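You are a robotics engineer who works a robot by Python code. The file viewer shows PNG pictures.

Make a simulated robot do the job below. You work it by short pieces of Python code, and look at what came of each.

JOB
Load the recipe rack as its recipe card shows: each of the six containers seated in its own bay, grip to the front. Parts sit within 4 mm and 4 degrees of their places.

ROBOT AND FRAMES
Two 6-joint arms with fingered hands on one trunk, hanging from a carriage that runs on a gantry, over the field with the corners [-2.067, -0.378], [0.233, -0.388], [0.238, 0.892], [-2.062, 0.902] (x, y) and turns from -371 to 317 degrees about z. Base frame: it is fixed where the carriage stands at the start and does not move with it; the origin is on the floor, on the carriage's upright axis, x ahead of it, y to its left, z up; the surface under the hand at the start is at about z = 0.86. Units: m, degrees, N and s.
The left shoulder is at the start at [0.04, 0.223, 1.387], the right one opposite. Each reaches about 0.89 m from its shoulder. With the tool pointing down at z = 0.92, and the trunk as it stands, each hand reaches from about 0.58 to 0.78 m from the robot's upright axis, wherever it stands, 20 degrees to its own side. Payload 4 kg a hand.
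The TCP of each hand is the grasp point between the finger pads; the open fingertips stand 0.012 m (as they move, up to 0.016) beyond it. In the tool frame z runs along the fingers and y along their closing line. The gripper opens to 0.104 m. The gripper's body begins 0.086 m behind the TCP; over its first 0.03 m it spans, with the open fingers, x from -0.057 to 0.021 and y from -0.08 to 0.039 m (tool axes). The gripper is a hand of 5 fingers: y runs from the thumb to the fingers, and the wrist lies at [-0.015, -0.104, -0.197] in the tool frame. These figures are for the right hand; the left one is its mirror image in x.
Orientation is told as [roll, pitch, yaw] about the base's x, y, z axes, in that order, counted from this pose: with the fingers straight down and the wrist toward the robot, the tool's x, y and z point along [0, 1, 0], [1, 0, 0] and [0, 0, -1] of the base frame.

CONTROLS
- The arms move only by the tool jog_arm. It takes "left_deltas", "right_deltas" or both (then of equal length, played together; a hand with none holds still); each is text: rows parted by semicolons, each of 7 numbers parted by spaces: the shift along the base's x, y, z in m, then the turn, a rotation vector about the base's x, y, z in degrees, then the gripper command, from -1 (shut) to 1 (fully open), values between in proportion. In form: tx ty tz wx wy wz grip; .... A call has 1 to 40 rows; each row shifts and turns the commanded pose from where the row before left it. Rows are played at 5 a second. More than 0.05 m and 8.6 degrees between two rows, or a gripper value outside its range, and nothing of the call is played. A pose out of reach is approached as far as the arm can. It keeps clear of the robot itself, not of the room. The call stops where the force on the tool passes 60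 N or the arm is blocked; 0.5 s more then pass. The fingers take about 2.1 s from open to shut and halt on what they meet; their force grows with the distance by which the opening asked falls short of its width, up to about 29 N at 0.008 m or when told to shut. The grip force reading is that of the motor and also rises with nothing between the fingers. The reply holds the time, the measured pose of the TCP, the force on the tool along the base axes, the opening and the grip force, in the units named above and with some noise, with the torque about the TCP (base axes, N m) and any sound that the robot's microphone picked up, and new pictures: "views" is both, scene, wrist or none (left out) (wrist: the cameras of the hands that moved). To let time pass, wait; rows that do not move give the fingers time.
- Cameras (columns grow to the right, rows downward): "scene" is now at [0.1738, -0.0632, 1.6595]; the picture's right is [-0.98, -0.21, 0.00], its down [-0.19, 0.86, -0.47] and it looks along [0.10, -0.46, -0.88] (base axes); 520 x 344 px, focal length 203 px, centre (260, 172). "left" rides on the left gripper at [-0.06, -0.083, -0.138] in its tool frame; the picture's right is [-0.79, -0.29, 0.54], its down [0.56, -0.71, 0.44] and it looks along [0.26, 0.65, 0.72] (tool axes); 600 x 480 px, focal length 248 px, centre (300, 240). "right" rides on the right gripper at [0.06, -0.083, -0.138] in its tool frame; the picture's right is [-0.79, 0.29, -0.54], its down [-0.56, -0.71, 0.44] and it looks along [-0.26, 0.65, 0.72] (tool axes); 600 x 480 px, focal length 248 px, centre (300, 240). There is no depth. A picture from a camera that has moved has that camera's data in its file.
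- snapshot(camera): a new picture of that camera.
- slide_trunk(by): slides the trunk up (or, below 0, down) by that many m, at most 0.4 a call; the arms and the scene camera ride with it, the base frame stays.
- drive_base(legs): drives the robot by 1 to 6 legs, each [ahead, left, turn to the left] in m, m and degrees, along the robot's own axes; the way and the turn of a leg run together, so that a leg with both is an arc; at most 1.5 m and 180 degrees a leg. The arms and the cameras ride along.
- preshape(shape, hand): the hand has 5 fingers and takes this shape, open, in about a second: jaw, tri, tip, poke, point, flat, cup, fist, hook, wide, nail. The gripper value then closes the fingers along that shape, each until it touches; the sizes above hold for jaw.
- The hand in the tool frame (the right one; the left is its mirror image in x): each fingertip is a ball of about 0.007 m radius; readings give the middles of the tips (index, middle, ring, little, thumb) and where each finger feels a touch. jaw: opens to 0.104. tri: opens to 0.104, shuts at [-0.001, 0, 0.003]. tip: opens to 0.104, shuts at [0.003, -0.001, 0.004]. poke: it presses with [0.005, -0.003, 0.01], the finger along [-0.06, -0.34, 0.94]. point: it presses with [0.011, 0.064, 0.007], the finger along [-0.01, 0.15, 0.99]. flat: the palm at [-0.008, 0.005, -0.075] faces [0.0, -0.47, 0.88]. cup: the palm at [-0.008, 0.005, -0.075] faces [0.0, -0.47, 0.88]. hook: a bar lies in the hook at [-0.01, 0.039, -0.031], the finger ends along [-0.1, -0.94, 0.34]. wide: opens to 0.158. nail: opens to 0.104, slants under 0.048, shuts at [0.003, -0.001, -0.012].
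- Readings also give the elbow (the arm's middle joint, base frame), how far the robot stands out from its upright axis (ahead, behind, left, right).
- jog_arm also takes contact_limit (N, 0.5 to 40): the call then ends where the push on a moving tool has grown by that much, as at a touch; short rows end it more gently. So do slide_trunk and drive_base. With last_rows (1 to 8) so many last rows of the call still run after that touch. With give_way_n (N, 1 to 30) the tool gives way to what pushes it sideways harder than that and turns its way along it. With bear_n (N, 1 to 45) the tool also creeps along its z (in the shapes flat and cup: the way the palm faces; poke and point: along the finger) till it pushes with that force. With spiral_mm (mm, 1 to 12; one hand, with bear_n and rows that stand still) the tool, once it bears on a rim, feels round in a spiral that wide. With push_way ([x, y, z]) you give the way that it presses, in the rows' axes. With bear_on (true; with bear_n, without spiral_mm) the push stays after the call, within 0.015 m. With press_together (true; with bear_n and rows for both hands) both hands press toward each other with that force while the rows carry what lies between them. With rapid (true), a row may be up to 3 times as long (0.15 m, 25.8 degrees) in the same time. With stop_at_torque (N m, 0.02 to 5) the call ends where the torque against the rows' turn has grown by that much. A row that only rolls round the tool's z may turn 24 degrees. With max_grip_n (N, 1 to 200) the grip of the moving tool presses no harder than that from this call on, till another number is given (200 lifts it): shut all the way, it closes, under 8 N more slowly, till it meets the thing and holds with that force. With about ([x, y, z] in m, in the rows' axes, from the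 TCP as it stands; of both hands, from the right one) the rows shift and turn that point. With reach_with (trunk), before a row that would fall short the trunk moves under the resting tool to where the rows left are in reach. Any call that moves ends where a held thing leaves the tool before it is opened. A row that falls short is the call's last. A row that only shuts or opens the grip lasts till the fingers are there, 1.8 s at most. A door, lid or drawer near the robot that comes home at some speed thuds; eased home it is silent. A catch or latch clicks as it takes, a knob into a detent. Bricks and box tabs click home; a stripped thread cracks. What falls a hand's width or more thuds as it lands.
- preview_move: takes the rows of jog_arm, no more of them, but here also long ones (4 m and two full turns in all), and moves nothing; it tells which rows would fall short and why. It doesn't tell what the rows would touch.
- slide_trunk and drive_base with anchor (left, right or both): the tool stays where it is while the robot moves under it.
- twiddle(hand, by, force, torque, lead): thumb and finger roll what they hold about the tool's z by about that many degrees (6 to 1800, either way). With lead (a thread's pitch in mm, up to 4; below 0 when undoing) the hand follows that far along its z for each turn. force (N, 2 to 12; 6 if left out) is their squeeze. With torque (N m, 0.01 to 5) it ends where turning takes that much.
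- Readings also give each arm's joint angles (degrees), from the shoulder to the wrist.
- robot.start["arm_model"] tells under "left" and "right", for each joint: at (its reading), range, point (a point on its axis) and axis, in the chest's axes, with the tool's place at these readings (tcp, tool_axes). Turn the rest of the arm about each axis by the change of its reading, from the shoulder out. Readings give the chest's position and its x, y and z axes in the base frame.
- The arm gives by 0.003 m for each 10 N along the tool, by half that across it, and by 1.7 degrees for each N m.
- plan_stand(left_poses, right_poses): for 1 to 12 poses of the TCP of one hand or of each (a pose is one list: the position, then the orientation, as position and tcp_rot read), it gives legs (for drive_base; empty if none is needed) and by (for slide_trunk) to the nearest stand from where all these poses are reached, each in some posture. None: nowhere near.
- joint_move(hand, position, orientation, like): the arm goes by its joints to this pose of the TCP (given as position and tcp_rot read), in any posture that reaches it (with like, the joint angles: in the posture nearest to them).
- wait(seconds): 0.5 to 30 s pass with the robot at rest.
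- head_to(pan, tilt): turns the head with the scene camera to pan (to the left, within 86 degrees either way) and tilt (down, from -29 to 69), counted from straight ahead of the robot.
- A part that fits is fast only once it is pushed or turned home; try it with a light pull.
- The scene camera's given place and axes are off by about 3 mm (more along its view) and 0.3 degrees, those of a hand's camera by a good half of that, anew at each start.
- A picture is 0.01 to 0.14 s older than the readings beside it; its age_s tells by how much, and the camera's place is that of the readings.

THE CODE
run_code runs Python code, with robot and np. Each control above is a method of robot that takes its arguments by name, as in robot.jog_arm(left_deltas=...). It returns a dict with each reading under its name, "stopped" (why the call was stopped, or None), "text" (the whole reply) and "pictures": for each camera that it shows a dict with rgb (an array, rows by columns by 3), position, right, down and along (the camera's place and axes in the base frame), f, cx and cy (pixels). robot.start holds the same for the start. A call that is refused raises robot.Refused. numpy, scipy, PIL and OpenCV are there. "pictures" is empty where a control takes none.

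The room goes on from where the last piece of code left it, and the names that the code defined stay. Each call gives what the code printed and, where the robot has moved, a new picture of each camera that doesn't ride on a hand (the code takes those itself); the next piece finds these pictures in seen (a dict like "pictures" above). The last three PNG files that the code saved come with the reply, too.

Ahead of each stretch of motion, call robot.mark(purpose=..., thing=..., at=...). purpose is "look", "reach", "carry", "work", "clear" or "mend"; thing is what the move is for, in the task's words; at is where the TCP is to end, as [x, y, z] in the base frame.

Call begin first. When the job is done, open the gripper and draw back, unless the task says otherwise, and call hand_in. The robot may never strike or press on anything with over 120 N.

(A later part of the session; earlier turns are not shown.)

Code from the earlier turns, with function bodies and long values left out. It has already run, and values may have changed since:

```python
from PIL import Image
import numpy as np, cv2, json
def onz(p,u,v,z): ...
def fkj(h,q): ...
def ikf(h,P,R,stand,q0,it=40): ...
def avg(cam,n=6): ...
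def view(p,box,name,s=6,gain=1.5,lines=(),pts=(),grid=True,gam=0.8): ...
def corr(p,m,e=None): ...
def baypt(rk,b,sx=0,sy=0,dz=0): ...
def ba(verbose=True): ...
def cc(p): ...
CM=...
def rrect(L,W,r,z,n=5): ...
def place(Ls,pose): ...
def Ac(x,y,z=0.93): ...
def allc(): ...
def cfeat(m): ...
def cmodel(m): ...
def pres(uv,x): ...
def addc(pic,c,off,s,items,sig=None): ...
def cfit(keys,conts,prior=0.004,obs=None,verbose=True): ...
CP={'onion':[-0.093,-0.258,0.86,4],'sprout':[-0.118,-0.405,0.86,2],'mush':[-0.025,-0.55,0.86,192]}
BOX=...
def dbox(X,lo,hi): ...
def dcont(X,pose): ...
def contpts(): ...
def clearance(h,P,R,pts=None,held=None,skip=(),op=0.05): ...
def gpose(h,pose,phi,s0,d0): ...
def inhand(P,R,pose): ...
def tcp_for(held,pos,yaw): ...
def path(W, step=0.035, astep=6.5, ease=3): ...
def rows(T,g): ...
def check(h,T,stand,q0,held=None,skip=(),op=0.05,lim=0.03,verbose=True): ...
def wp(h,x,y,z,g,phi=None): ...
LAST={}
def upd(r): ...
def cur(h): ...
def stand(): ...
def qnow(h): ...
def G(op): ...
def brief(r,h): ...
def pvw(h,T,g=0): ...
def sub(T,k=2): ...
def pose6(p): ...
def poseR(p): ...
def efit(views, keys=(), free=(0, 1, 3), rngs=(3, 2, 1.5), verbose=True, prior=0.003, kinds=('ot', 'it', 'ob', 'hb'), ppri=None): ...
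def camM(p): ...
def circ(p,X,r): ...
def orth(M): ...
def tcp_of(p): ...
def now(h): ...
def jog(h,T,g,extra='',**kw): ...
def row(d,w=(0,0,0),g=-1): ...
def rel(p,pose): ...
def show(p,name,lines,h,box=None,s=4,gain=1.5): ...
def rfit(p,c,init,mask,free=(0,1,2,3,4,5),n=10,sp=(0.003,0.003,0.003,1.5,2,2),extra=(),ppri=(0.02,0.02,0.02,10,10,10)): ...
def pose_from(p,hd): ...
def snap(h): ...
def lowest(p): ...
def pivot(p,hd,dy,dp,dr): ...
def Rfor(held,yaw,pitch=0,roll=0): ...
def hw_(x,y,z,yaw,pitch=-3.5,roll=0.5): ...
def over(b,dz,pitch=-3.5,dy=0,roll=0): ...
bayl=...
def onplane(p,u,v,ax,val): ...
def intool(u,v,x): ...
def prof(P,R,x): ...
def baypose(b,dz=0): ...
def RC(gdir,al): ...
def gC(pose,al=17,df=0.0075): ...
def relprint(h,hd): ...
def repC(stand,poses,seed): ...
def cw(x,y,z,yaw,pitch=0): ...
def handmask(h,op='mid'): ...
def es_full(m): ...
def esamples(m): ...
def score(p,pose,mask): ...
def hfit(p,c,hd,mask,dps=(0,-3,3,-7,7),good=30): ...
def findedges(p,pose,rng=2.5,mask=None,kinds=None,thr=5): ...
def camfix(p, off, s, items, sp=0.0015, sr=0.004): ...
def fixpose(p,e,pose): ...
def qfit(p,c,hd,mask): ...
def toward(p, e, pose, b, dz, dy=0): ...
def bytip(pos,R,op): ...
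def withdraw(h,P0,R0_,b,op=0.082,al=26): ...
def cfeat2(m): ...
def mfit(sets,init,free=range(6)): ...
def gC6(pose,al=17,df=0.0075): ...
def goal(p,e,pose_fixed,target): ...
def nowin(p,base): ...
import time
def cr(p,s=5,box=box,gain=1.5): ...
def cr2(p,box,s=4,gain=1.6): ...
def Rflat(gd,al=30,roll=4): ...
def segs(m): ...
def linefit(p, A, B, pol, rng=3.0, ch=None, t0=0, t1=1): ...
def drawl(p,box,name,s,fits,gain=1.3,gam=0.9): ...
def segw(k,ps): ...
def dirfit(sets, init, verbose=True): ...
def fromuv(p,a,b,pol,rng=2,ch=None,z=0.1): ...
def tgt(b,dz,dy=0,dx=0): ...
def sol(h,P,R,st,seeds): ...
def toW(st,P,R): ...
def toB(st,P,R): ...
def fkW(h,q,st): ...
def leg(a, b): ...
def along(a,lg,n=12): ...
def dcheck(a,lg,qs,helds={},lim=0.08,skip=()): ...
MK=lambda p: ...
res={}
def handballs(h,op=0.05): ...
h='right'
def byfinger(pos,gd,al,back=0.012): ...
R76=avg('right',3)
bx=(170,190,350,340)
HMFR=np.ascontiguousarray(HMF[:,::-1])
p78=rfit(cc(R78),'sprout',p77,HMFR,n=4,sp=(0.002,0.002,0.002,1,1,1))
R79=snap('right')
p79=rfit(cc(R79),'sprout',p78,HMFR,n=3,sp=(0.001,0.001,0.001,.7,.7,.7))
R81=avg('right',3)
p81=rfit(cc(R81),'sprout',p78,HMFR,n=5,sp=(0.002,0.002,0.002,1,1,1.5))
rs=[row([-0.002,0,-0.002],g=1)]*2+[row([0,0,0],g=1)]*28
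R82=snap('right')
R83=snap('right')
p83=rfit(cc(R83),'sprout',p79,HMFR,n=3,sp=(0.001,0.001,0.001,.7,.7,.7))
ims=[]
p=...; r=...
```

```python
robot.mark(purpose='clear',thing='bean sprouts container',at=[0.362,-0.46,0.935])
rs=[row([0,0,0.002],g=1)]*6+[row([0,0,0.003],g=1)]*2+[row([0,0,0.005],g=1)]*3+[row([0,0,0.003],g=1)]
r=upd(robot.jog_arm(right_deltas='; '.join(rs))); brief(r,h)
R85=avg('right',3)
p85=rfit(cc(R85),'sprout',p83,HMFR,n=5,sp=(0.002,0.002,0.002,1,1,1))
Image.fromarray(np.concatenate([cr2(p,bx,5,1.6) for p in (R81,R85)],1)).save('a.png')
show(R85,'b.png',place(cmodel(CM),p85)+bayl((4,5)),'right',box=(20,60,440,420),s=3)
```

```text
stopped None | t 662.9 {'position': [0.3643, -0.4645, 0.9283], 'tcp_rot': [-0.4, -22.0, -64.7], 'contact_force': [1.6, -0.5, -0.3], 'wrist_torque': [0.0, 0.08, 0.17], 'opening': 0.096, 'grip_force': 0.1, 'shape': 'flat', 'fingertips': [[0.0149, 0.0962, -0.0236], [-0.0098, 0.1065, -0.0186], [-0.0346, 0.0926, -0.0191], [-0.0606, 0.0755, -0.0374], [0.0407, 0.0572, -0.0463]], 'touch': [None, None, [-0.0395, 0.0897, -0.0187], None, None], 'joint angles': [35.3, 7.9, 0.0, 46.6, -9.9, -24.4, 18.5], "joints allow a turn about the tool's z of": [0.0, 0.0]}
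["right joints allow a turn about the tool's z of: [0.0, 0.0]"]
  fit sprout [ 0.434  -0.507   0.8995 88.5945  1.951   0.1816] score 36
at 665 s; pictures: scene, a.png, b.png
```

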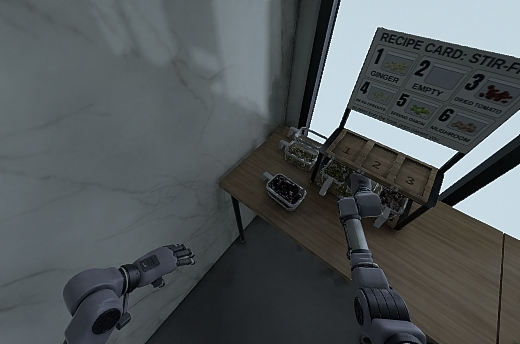

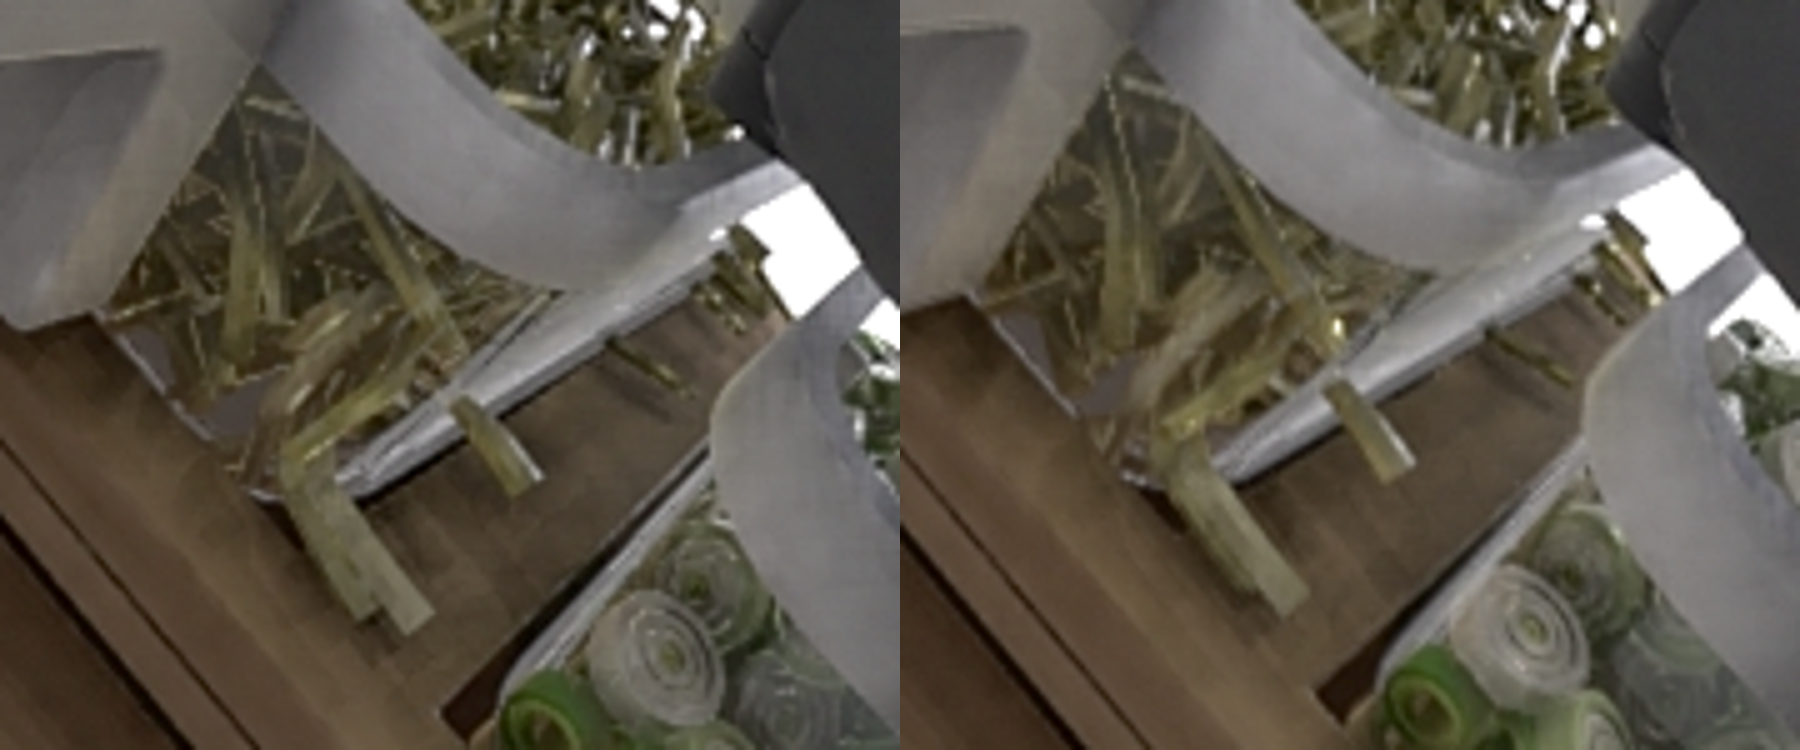

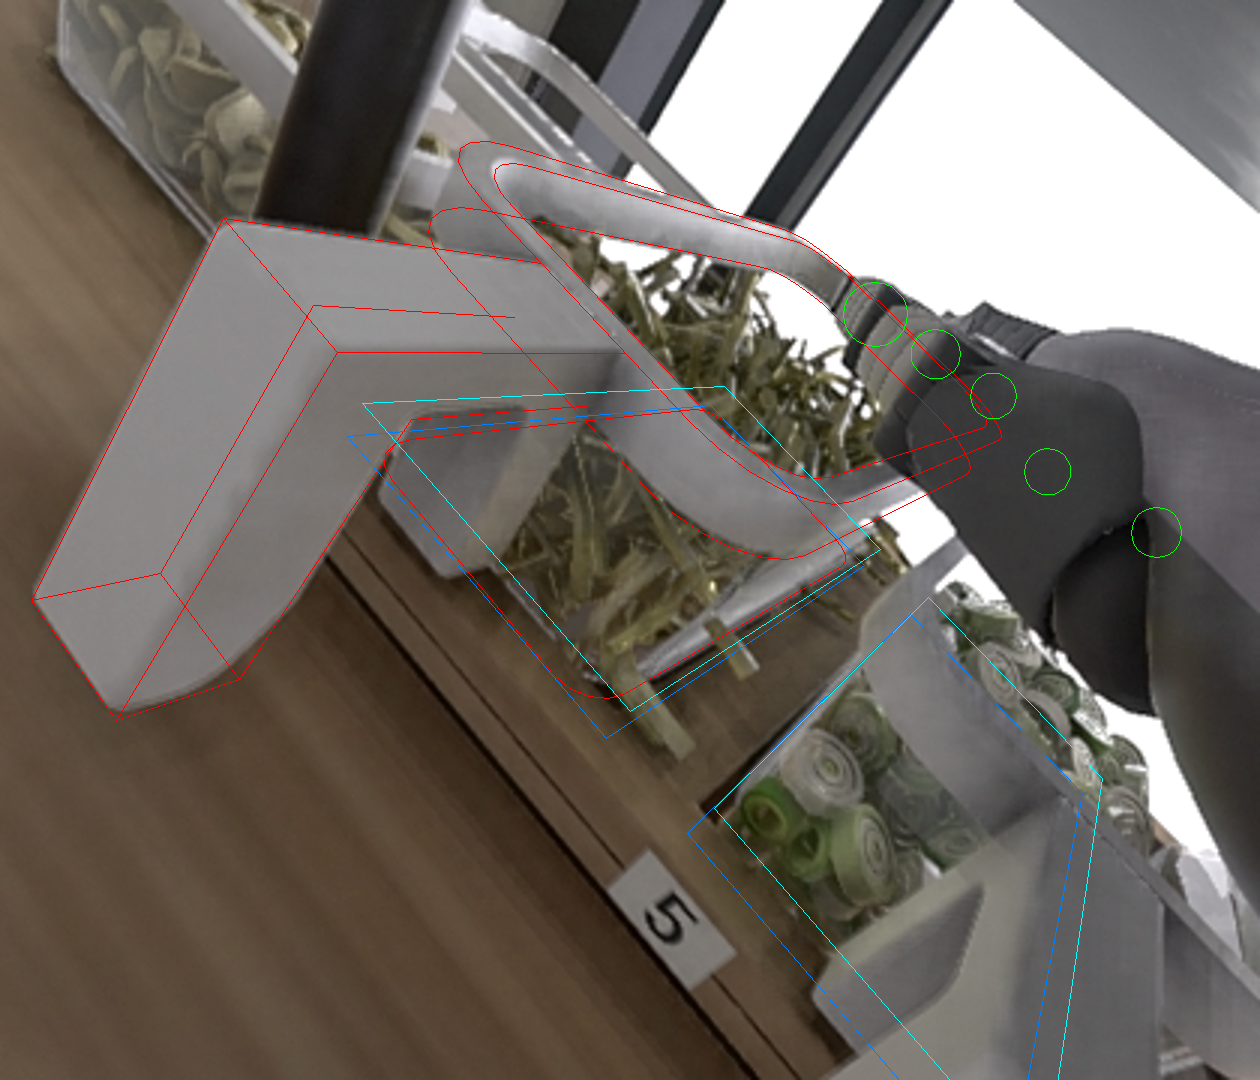

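```python
P,R=tcp_of(R85); print(np.array(LAST['right_fingertips'])@R.T+P, np.array(LAST['right_touch'][2])@R.T+P)
for p in (R76,R81,R85): o_=rfit(cc(p),'onion',[0.317,-0.508,0.896,90,0,0],HMFR,n=5,sp=(0.002,0.002,0.002,1,1,1))
Image.fromarray(np.concatenate([cr2(p,(250,190,420,420),3,1.5) for p in (R76,R81,R85)],1)).save('a.png')
show(R85,'b.png',place(cmodel(CM),[0.317,-0.508,0.896,90,0,0]),'right',box=(220,160,520,480),s=4)
```

```text
[[ 0.4089 -0.5309  0.9868]
 [ 0.3913 -0.5516  0.9861]
 [ 0.3632 -0.5501  0.9815]
 [ 0.3302 -0.5404  0.9922]
 [ 0.4137 -0.4795  0.993 ]] [ 0.3577 -0.5499  0.9801]
  fit onion [ 0.3167 -0.5094  0.8983 90.9755  2.1842 -0.3526] score 18
  fit onion [ 0.3171 -0.5103  0.8964 91.0126  1.3091 -1.2262] score 18
  fit onion [ 0.316  -0.5108  0.8983 90.5121  1.588  -0.063 ] score 19
at 665 s; pictures: a.png, b.png
```

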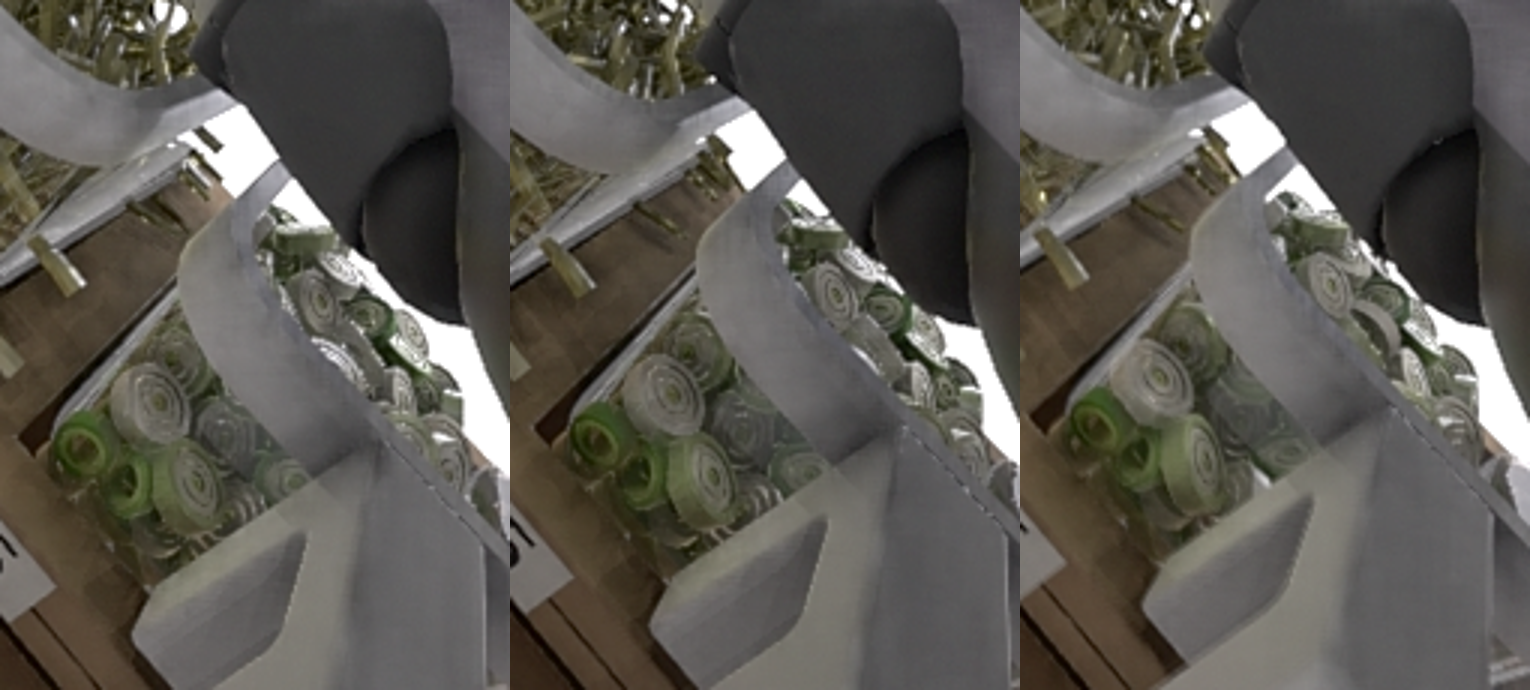

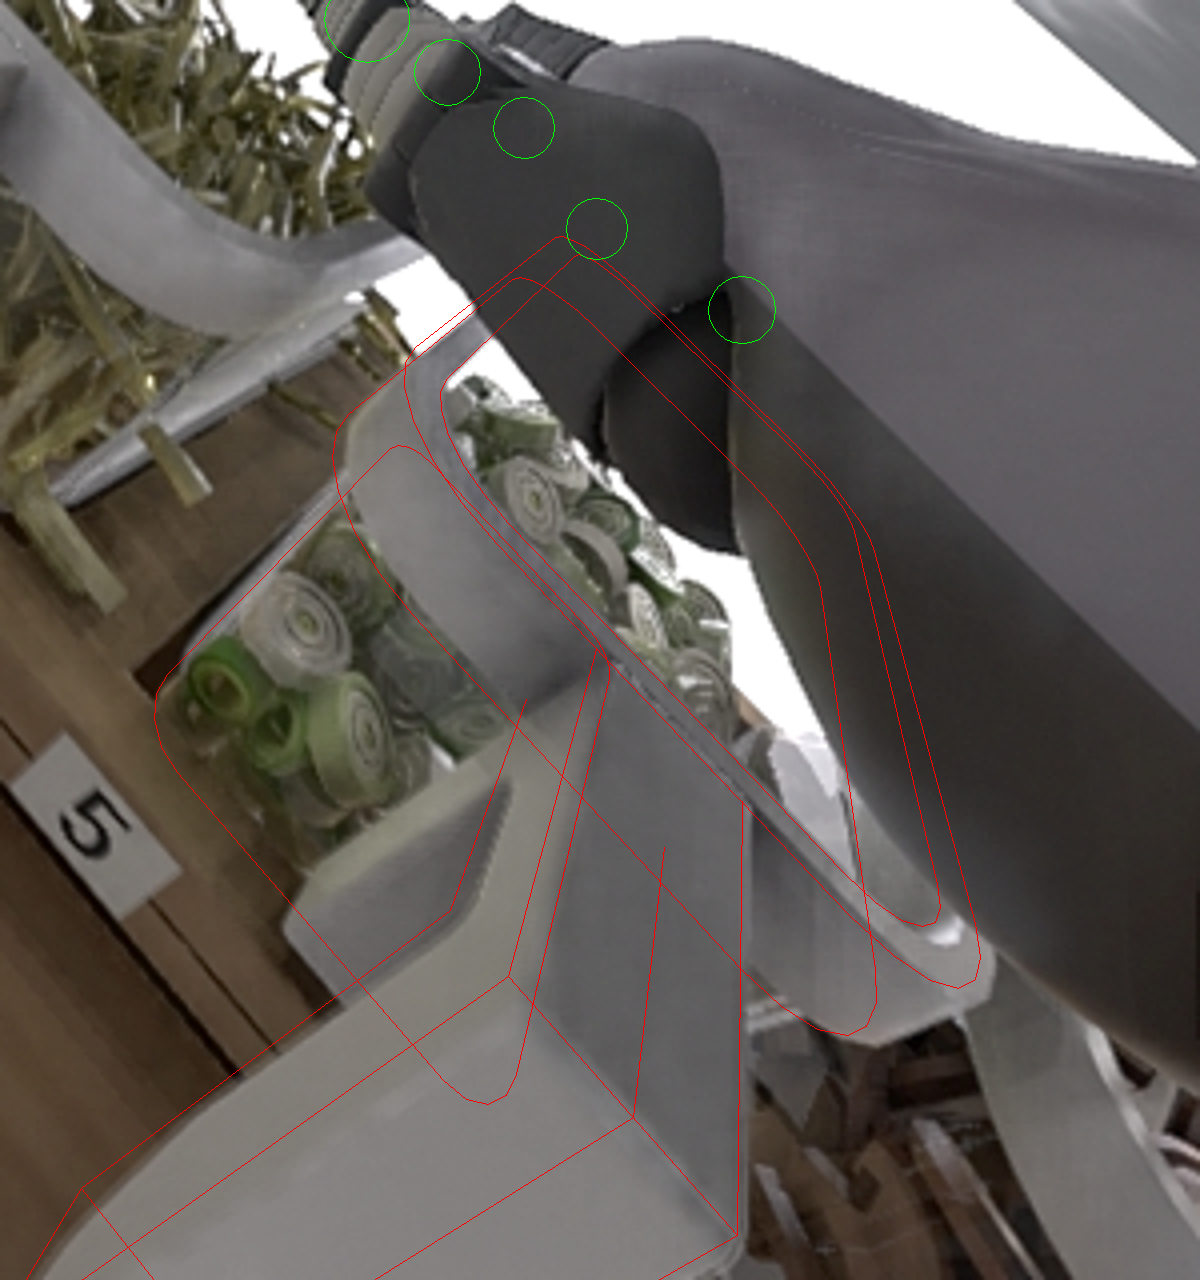

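```python
S22=cc(avg('scene',5))
Lw=[np.array([[x,-0.2,0],[x,0.9,0]]) for x in (0.87,0.9)]
view(S22,(140,110,340,344),'a.png',s=6,gain=2.2,lines=[(Lw[0],(255,0,0)),(Lw[1],(0,255,0)),(np.array([[0.866,-0.145,0.86],[0.866,-0.70,0.86],[0,-0.70,0.86]]),(0,255,255))])
view(S22,(255,115,335,215),'b.png',s=14,gain=2.0,lines=[l for k in('tomato','ginger','empty') for l in place(cmodel(CM),CP[k])])
L86=avg('left',3); view(cc(L86),(0,0,600,480),'c.png',s=2,gain=1.3,lines=[(Lw[0],(255,0,0)),(Lw[1],(0,255,0))])
```

```text
at 675 s; pictures: a.png, b.png, c.png
```

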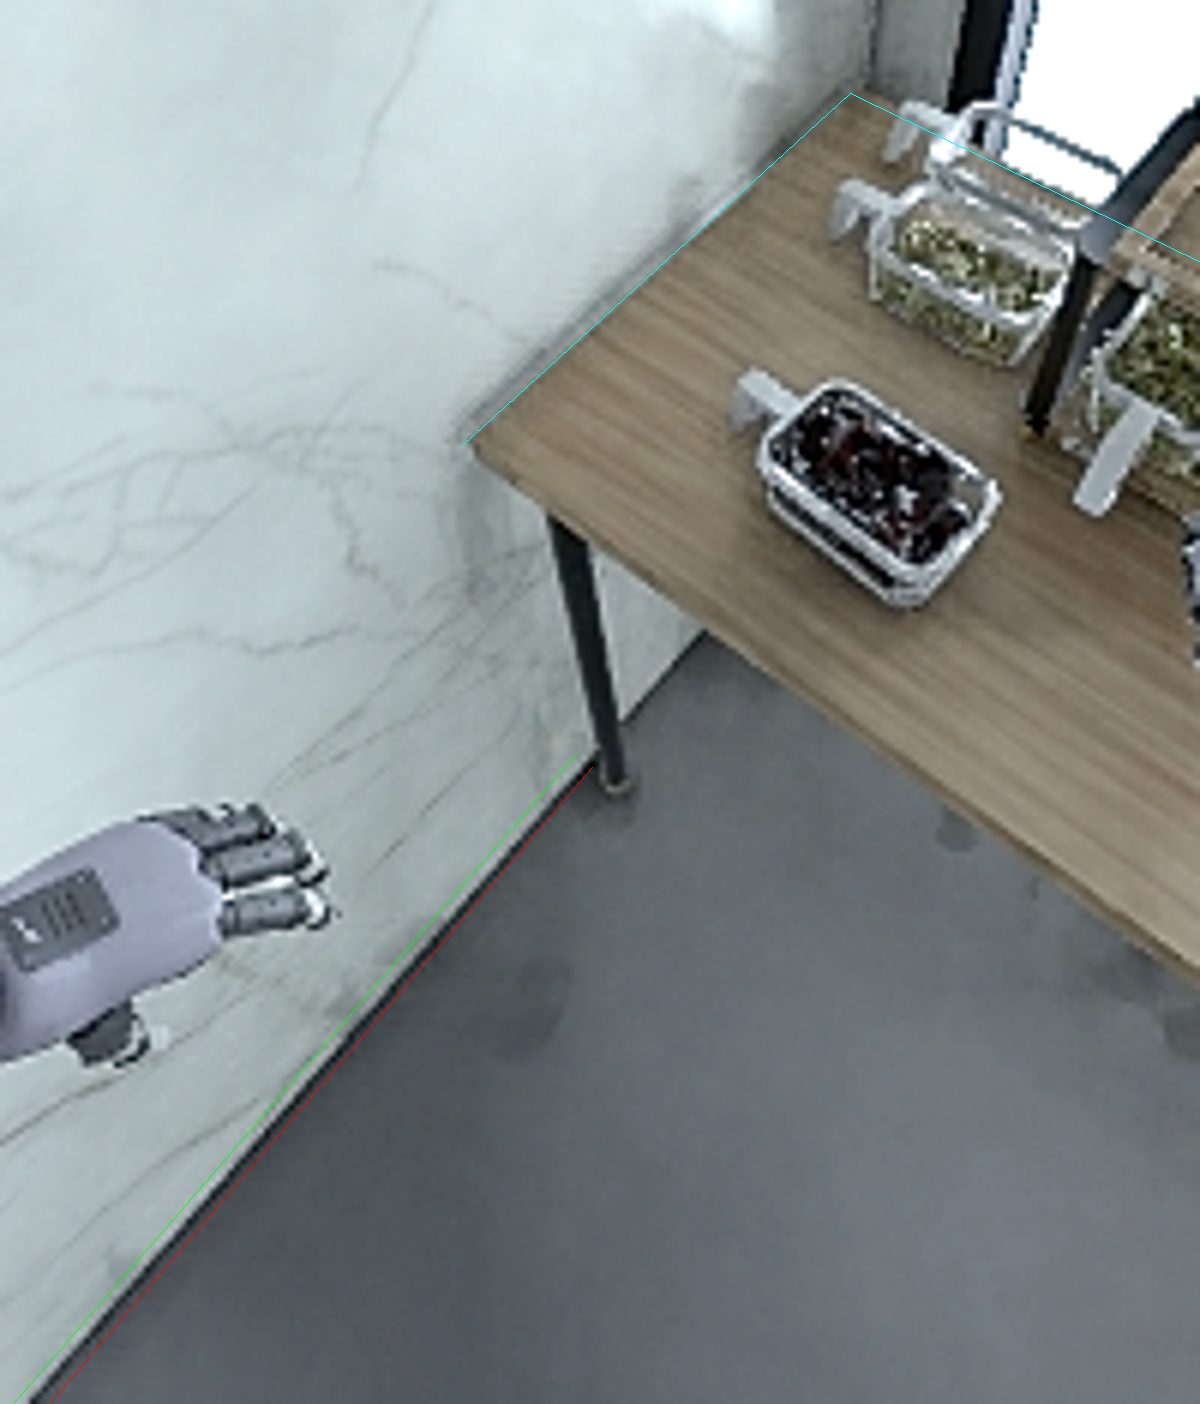

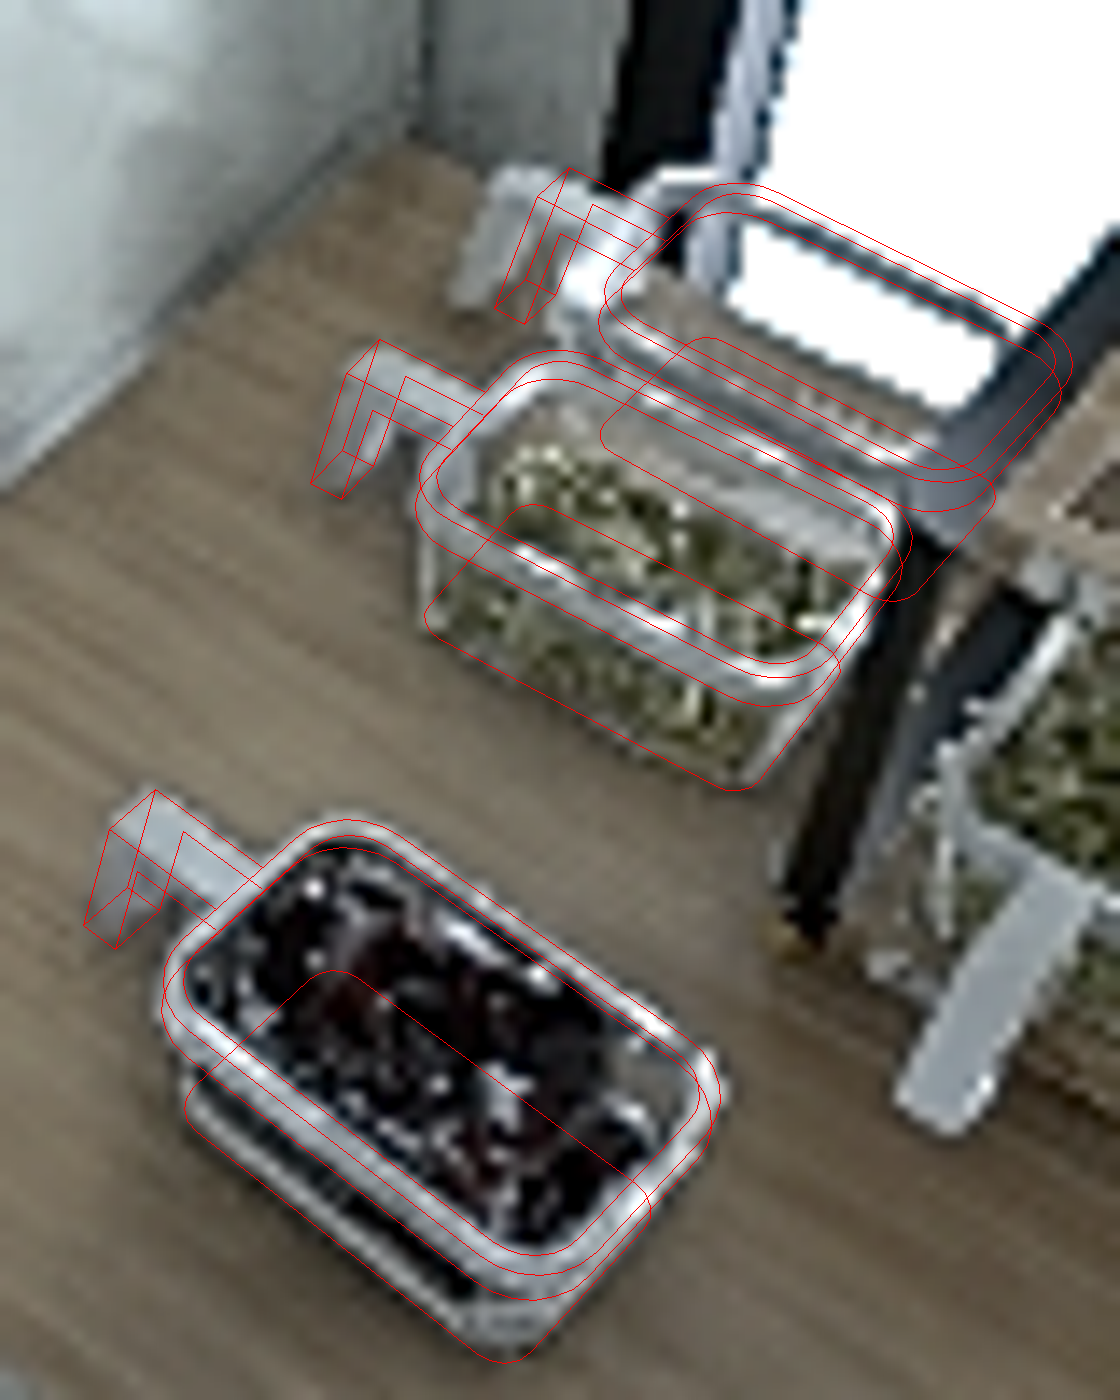

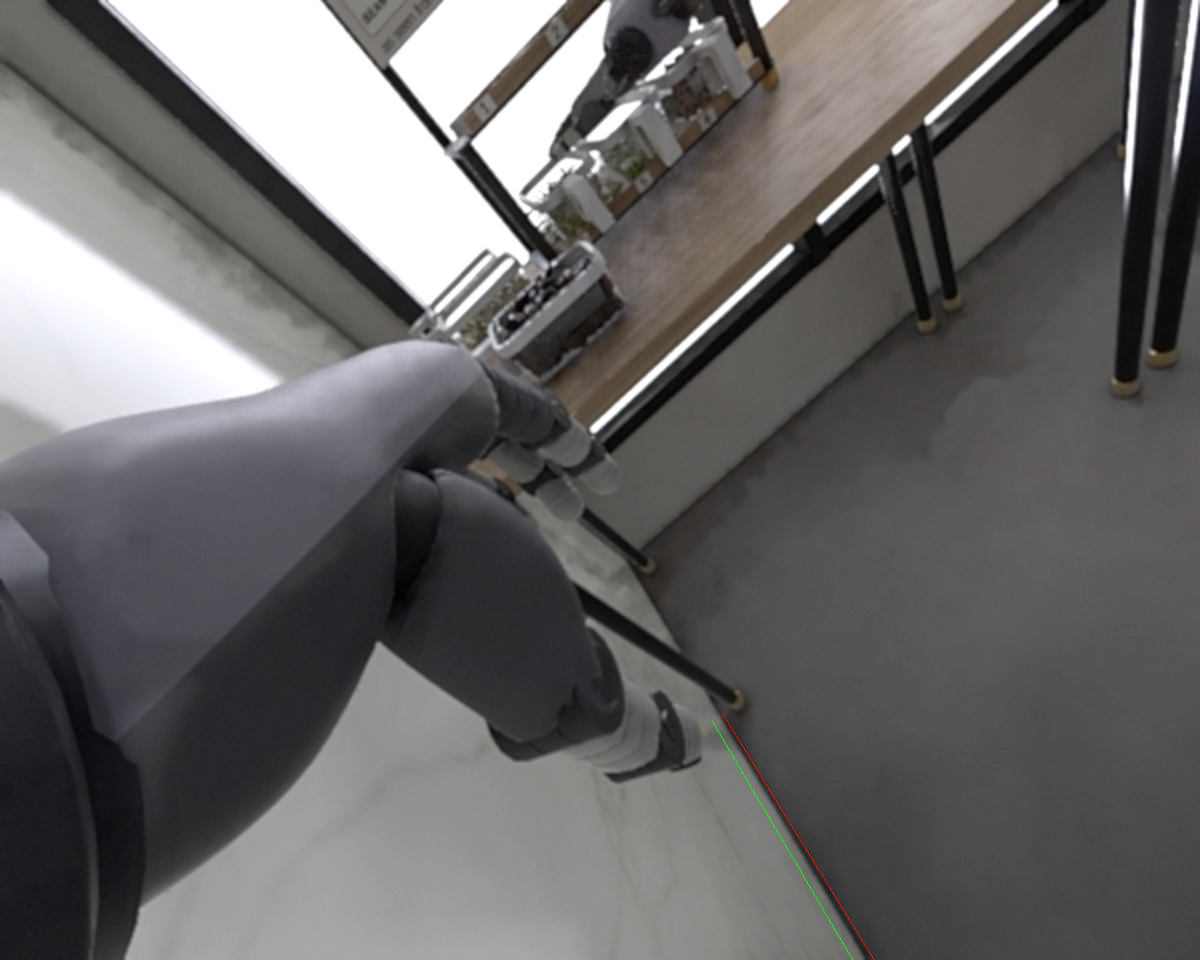

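```python
L86c=cc(L86)
for uv in [(330,267.5),(400,207),(550,82)]: print(onz(L86c,*uv,0))
for uv in [(140+598/6,110+750/6),(140+35/6,110+1395/6),(140+705/6,110+632/6)]: print(onz(S22,*uv,0))
for k,ini in (('empty',[0.652,-0.633,0.86,0]),('ginger',CP['ginger']),('tomato',CP['tomato'])):
    keep=CP[k]; f=rfit(S22,k,ini,None,free=(0,1,3),n=10,sp=(0.004,0.004,0,2,0,0)); res[k]=f
view(S22,(275,115,335,175),'a.png',s=18,gain=1.8,lines=[l for k in('ginger','empty') for l in place(cmodel(CM),res[k])])
view(L86c,(240,60,330,150),'b.png',s=12,gain=1.5)
# arm outline check in the scene picture
P,R=fkW('left',qnow('left'),stand()); _,_,pts,_=ikf('left',P,R,stand(),qnow('left')); print(pts.round(3),P+R@np.array([0.015,-0.104,-0.197]))
view(S22,(40,220,220,344),'c.png',s=7,gain=2.0,lines=[(circ(S22,P+R@np.array([0.015,-0.104,-0.197]),0.058),(255,0,0)),(circ(S22,pts[5],0.05),(0,255,0)),(circ(S22,pts[6],0.04),(0,255,255))])
```

```text
[ 0.7436 -0.7384  0.    ]
[ 0.1918 -0.7334  0.    ]
[-0.8144 -0.6987  0.    ]
[ 0.8807 -0.2231  0.    ]
[0.8883 0.6614 0.    ]
[ 0.874  -0.4561  0.    ]
  fit empty [ 0.6433 -0.6372  0.86   -2.1138  0.      0.    ] score 46
  fit ginger [ 0.6268 -0.5206  0.86    1.2756  0.      0.    ] score 72
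  fit tomato [ 0.5675 -0.2851  0.86   -5.186   0.      0.    ] score 82
[[0.363 0.409 1.386]
 [0.419 0.452 1.386]
 [0.452 0.509 1.306]
 [0.547 0.62  1.112]
 [0.584 0.524 1.125]
 [0.68  0.335 1.184]
 [0.672 0.297 1.145]] [0.6796 0.3351 1.1834]
at 675 s; pictures: a.png, b.png, c.png
```

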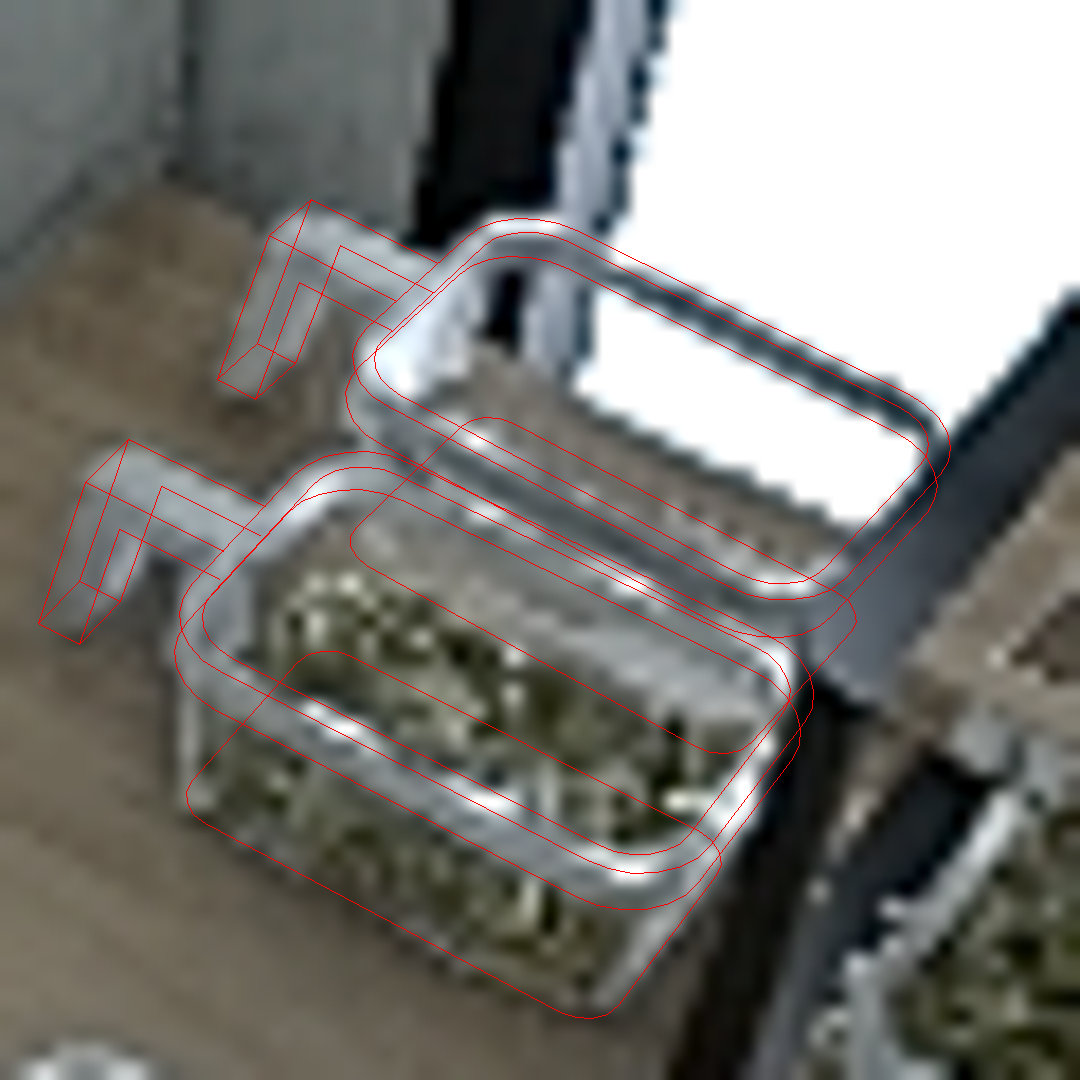

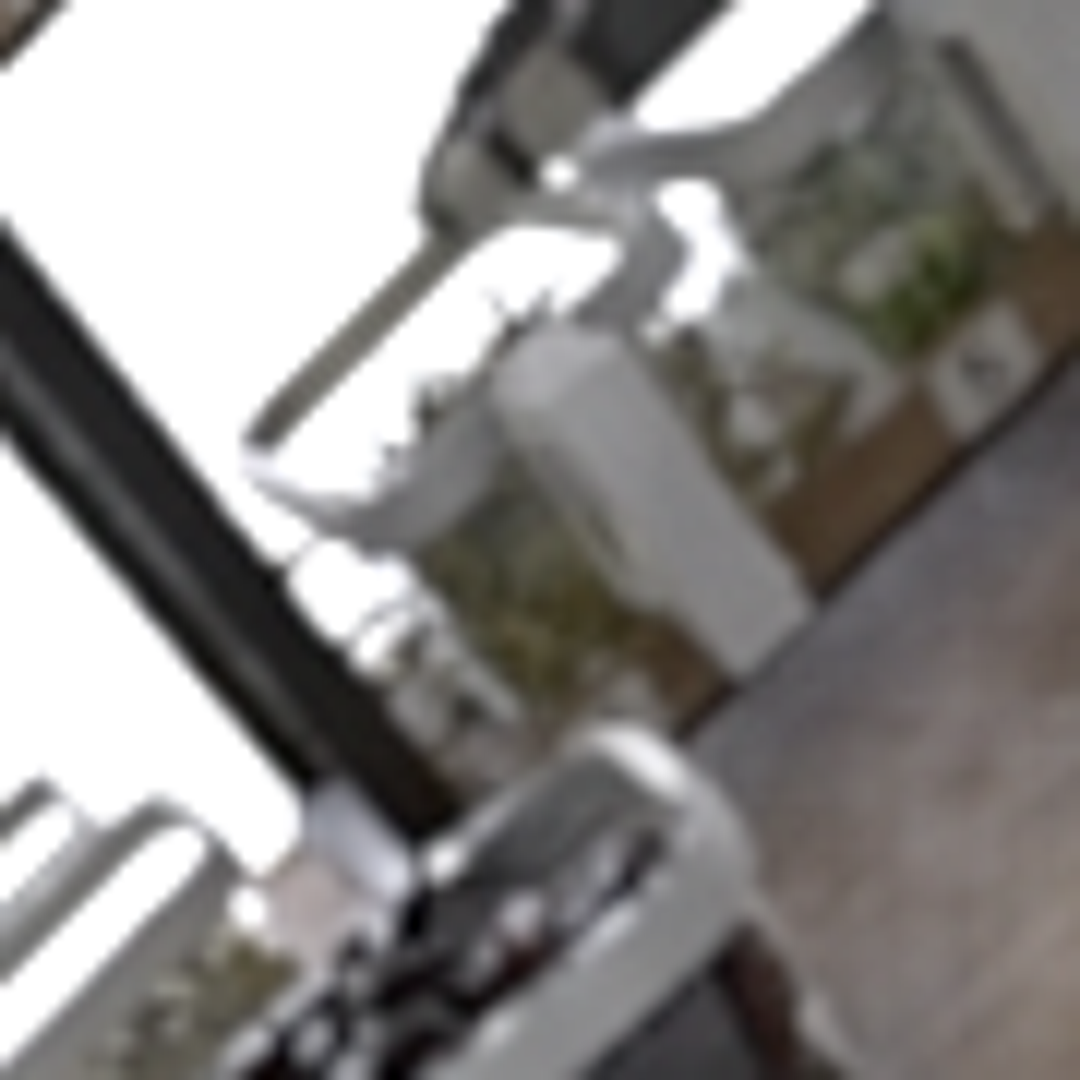

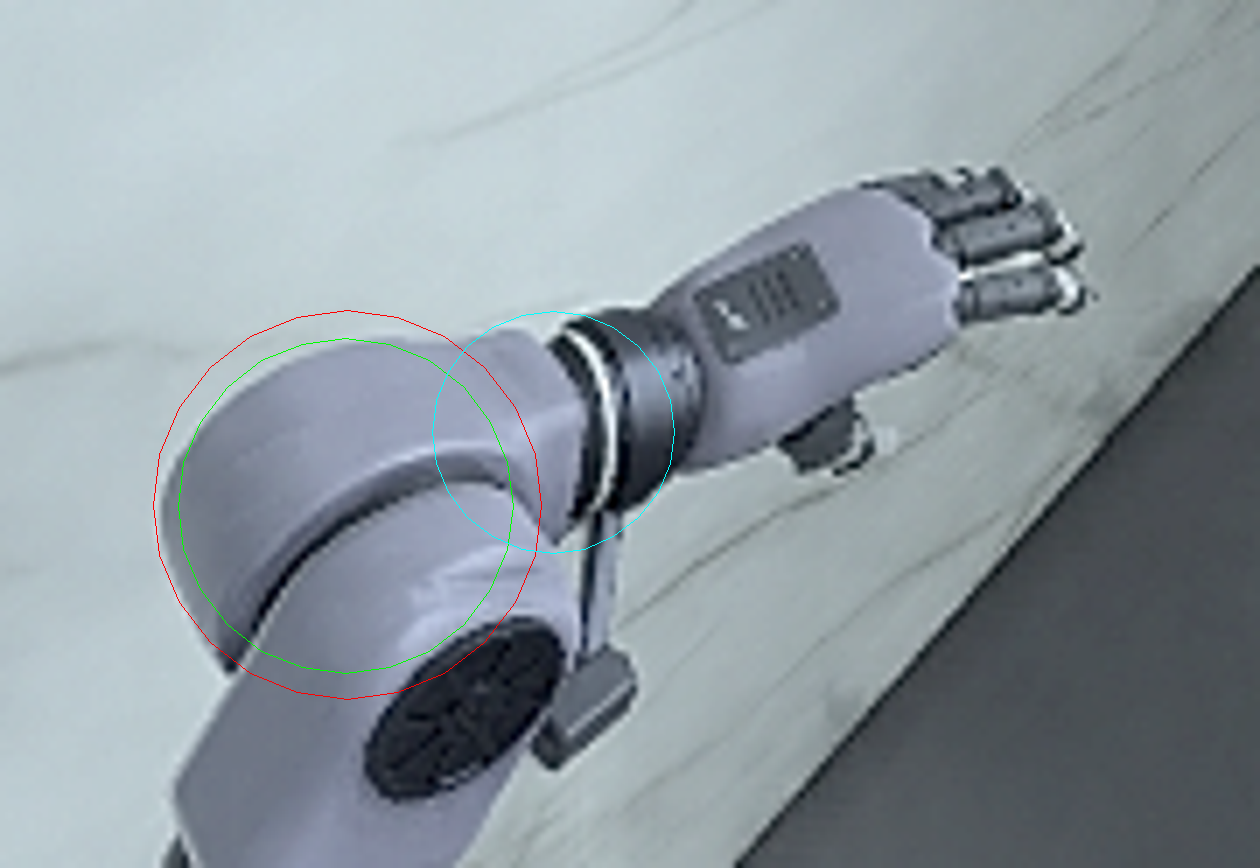

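```python
CP['empty']=[0.6433,-0.6372,0.86,-2.1]; CP['ginger']=[0.627,-0.5208,0.86,1.2]; CP['tomato']=[0.5671,-0.2845,0.86,-5.2]
BOX['wall']=([0.876,-1,0],[1.2,1.5,3]); BOX['window']=([-2,-1.0,0],[1,-0.728,3]); DEP=0.013
print(LAST['trunk travel left (down, up)'])
K={'Tp':gC(CP['tomato'],5)[:2],'T3':gC(baypose(3,0.02),5)[:2],'Gp':gC(CP['ginger'],-7,0.015)[:2],'G1':gC(baypose(1,0.02),-7,0.015)[:2],
   'Ep':gpose('left',CP['empty'],80,-0.028,0.006),'E2':gpose('left',baypose(2,0.02),80,-0.028,0.006)}
SD={'Tp':[0,50,0,87,96,-93,-98],'Gp':[30,40,0,60,80,-100,-100],'Ep':[40,25,0,45,10,-60,0],'T3':[15,15,0,105,20,-95,-5],'G1':[15,15,0,105,20,-95,-5],'E2':[15,15,0,105,-20,-95,80]}
t0=time.time(); TAB={}
for hd_ in (-75,-90,-105,-120):
  for x in (-0.05,0.04,0.13,0.22):
    for y in (-0.12,-0.05,0.02,0.1,0.18):
      for z in (1.387,1.46,1.54):
        s_=(x,y,hd_,z); row_={}
        for k,(P,R) in K.items():
            q,e,pts,m=ikf('left',P,R,s_,SD[k],it=18)
            if e<1e-3 and m.min()>5 and q[1]>0 and q[3]>22 and q[5]<-25 and pts[:5,0].max()<0.80: row_[k]=(q.round().astype(int).tolist(),round(m.min()))
        TAB[s_]=row_
print(time.time()-t0)
for a_,b_ in (('Tp','T3'),('Gp','G1'),('Ep','E2')):
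    print(a_,b_,sum(a_ in v for v in TAB.values()),sum(b_ in v for v in TAB.values()))
    L_=[(min(v[a_][1],v[b_][1]),s_,v[a_][0],v[b_][0]) for s_,v in TAB.items() if a_ in v and b_ in v]
    for l in sorted(L_,reverse=True)[:7]: print('   ',l)
for k in K:
    print(k); 
    for l in sorted([(v[k][1],s_,v[k][0]) for s_,v in TAB.items() if k in v],reverse=True)[:6]: print('   ',l)
```

```text
[-0.56, 0.24]
11.677433252334595
Tp T3 68 12
Gp G1 22 46
Ep E2 19 3
Tp
    (43, (0.22, 0.02, -105, 1.54), [-21, 52, 0, 69, 105, -72, -120])
    (41, (0.22, 0.1, -120, 1.54), [-25, 56, 0, 51, 122, -71, -131])
    (40, (0.22, -0.12, -90, 1.54), [-26, 48, 0, 84, 93, -75, -117])
    (39, (0.22, 0.1, -105, 1.46), [-16, 60, 0, 74, 108, -76, -109])
    (39, (0.22, -0.05, -90, 1.46), [-22, 58, 0, 94, 100, -76, -105])
    (38, (0.13, 0.02, -105, 1.46), [-28, 67, 0, 63, 124, -77, -129])
T3
    (28, (-0.05, 0.18, -105, 1.54), [4, 23, 0, 116, 9, -79, 23])
    (25, (0.13, 0.18, -120, 1.54), [4, 6, 0, 119, -15, -86, 27])
    (24, (0.04, 0.18, -105, 1.54), [11, 1, 0, 113, -9, -83, 13])
    (21, (-0.05, 0.18, -105, 1.46), [11, 27, 0, 123, 14, -93, 26])
    (18, (0.04, 0.18, -105, 1.46), [19, 1, 0, 119, -9, -97, 10])
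    (18, (0.04, 0.18, -120, 1.54), [-11, 34, 0, 126, 4, -81, 47])
Gp
    (45, (0.22, -0.12, -105, 1.46), [-21, 65, 0, 76, 103, -66, -102])
    (41, (0.22, -0.12, -105, 1.54), [-3, 49, 0, 55, 86, -74, -114])
    (41, (0.13, -0.12, -105, 1.387), [-22, 76, 0, 62, 119, -74, -115])
    (37, (0.22, -0.05, -105, 1.387), [-7, 66, 0, 74, 100, -78, -96])
    (36, (0.22, 0.02, -120, 1.387), [-26, 78, 0, 56, 128, -69, -111])
    (35, (0.22, -0.12, -120, 1.54), [-31, 59, 0, 54, 121, -59, -124])
G1
    (48, (-0.05, 0.18, -105, 1.54), [-12, 73, 0, 96, 59, -52, 26])
    (39, (0.04, 0.18, -105, 1.54), [-2, 56, 0, 105, 42, -71, 29])
    (35, (-0.05, 0.1, -90, 1.54), [11, 42, 0, 101, 41, -80, 7])
    (33, (-0.05, 0.18, -90, 1.54), [30, 30, 0, 80, 30, -82, -5])
    (32, (0.04, 0.18, -105, 1.46), [-3, 72, 0, 112, 54, -69, 38])
    (30, (-0.05, 0.18, -75, 1.54), [48, 7, 0, 58, 14, -78, -19])
Ep
    (63, (0.22, -0.05, -105, 1.387), [-3, 60, 0, 73, 76, -42, -7])
    (59, (0.22, -0.12, -90, 1.46), [16, 36, 0, 63, 58, -52, -23])
    (57, (0.22, -0.12, -90, 1.387), [12, 42, 0, 78, 58, -58, -11])
    (54, (0.22, -0.05, -90, 1.387), [31, 34, 0, 57, 51, -61, -22])
    (54, (0.22, -0.05, -105, 1.46), [8, 49, 0, 56, 75, -43, -23])
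    (51, (0.13, -0.12, -90, 1.387), [26, 45, 0, 53, 67, -60, -32])
E2
    (11, (-0.05, 0.18, -120, 1.54), [-21, 68, 0, 115, 32, -104, 146])
    (6, (-0.05, 0.18, -105, 1.54), [18, 20, 0, 94, -20, -109, 95])
    (5, (0.04, 0.18, -105, 1.54), [22, 5, 0, 92, -36, -110, 93])
at 675 s; pictures: none, as the robot has not moved
```

```python
def feas(k,s_,seed=None):
    P,R=K[k]; q,e,pts,m=ikf('left',P,R,s_,seed if seed is not None else SD[k],it=18)
    if e<1e-3 and m.min()>3 and q[1]>0 and q[3]>22 and q[5]<-25 and pts[:5,0].max()<0.80: return (round(min(m.min(),q[1]+10,-q[5]-15)),q.round().astype(int).tolist())
K['Ep']=gpose('left',CP['empty'],75,-0.028,0.006); K['E2']=gpose('left',baypose(2,0.02),75,-0.028,0.006)
SD.update(T3=[-10,15,0,125,0,-75,25],G1=[-10,30,0,125,20,-80,15],E2=[0,25,0,110,-10,-100,100])
t0=time.time()
for a_,b_ in (('Tp','T3'),('Gp','G1'),('Ep','E2')):
    L_=[]; only=[]
    for hd_ in (-85,-95,-105,-115,-125):
        for x in (0.0,0.06,0.12,0.17,0.22):
            for y in (-0.14,-0.08,-0.02,0.04,0.1,0.16):
                fb=feas(b_,(x,y,hd_,1.62))
                if not fb: continue
                only.append((fb[0],(x,y,hd_),fb[1]))
                fa=[(feas(a_,(x,y,hd_,z)),z) for z in (1.33,1.387,1.46)]; fa=[f for f in fa if f[0]]
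                if fa: f=max(fa); L_.append((min(f[0][0],fb[0]),(x,y,hd_),f[1],f[0][1],fb[1]))
    print(a_,b_,len(L_),len(only))
    for l in sorted(L_,reverse=True)[:8]: print('   ',l)
    if len(L_)<3:
        for l in sorted(only,reverse=True)[:10]: print('   only',l)
print(time.time()-t0)
```

```text
Tp T3 3 19
    (20, (0.12, 0.16, -125), 1.387, [-33, 72, 0, 30, 144, -91, -140], [-11, 13, 0, 116, -14, -72, 41])
    (14, (0.06, 0.1, -115), 1.33, [-41, 82, 0, 37, 150, -94, -141], [-15, 5, 0, 122, -14, -70, 28])
    (12, (0.17, 0.16, -125), 1.46, [-26, 65, 0, 36, 134, -83, -136], [-5, 2, 0, 112, -22, -73, 36])
Gp G1 14 62
    (19, (0.22, 0.04, -105), 1.387, [36, 47, 0, 36, 65, -95, -110], [-12, 9, 0, 125, -1, -84, 19])
    (14, (0.17, 0.04, -115), 1.33, [17, 68, 0, 37, 91, -95, -112], [-47, 60, 0, 130, 8, -59, 75])
    (13, (0.22, 0.04, -115), 1.33, [-8, 76, 0, 60, 112, -80, -100], [-29, 30, 0, 131, 5, -77, 45])
    (12, (0.12, -0.02, -105), 1.33, [41, 58, 0, 24, 65, -102, -123], [-44, 54, 0, 132, 10, -58, 59])
    (11, (0.22, -0.02, -105), 1.33, [0, 69, 0, 74, 100, -84, -91], [-22, 5, 0, 133, -4, -82, 18])
    (10, (0.17, -0.02, -105), 1.387, [18, 57, 0, 47, 82, -93, -110], [-30, 26, 0, 134, 6, -75, 34])
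    (9, (0.17, -0.02, -95), 1.33, [38, 45, 0, 48, 63, -106, -107], [-14, 6, 0, 129, 2, -84, 8])
    (9, (0.12, -0.08, -85), 1.33, [54, 37, 0, 29, 45, -106, -122], [-16, 7, 0, 131, 7, -84, 0])
Ep E2 0 30
   only (18, (0.0, 0.16, -105), [10, 10, 0, 92, -30, -97, 104])
   only (16, (0.0, 0.1, -105), [0, 9, 0, 104, -31, -99, 104])
   only (15, (0.0, 0.04, -105), [-9, 7, 0, 114, -33, -100, 104])
   only (14, (0.0, -0.02, -105), [-19, 4, 0, 122, -36, -99, 105])
   only (12, (0.0, 0.16, -115), [-3, 25, 0, 102, -15, -103, 117])
   only (12, (0.0, 0.16, -125), [-24, 47, 0, 112, 9, -103, 145])
   only (11, (0.12, 0.16, -115), [8, 4, 0, 95, -37, -104, 110])
   only (11, (0.06, 0.16, -105), [13, 1, 0, 89, -39, -96, 103])
   only (11, (0.06, 0.16, -115), [3, 14, 0, 99, -26, -104, 112])
   only (11, (0.06, -0.02, -115), [-24, 1, 0, 125, -40, -102, 112])
7.531970977783203
at 675 s; pictures: none, as the robot has not moved
```

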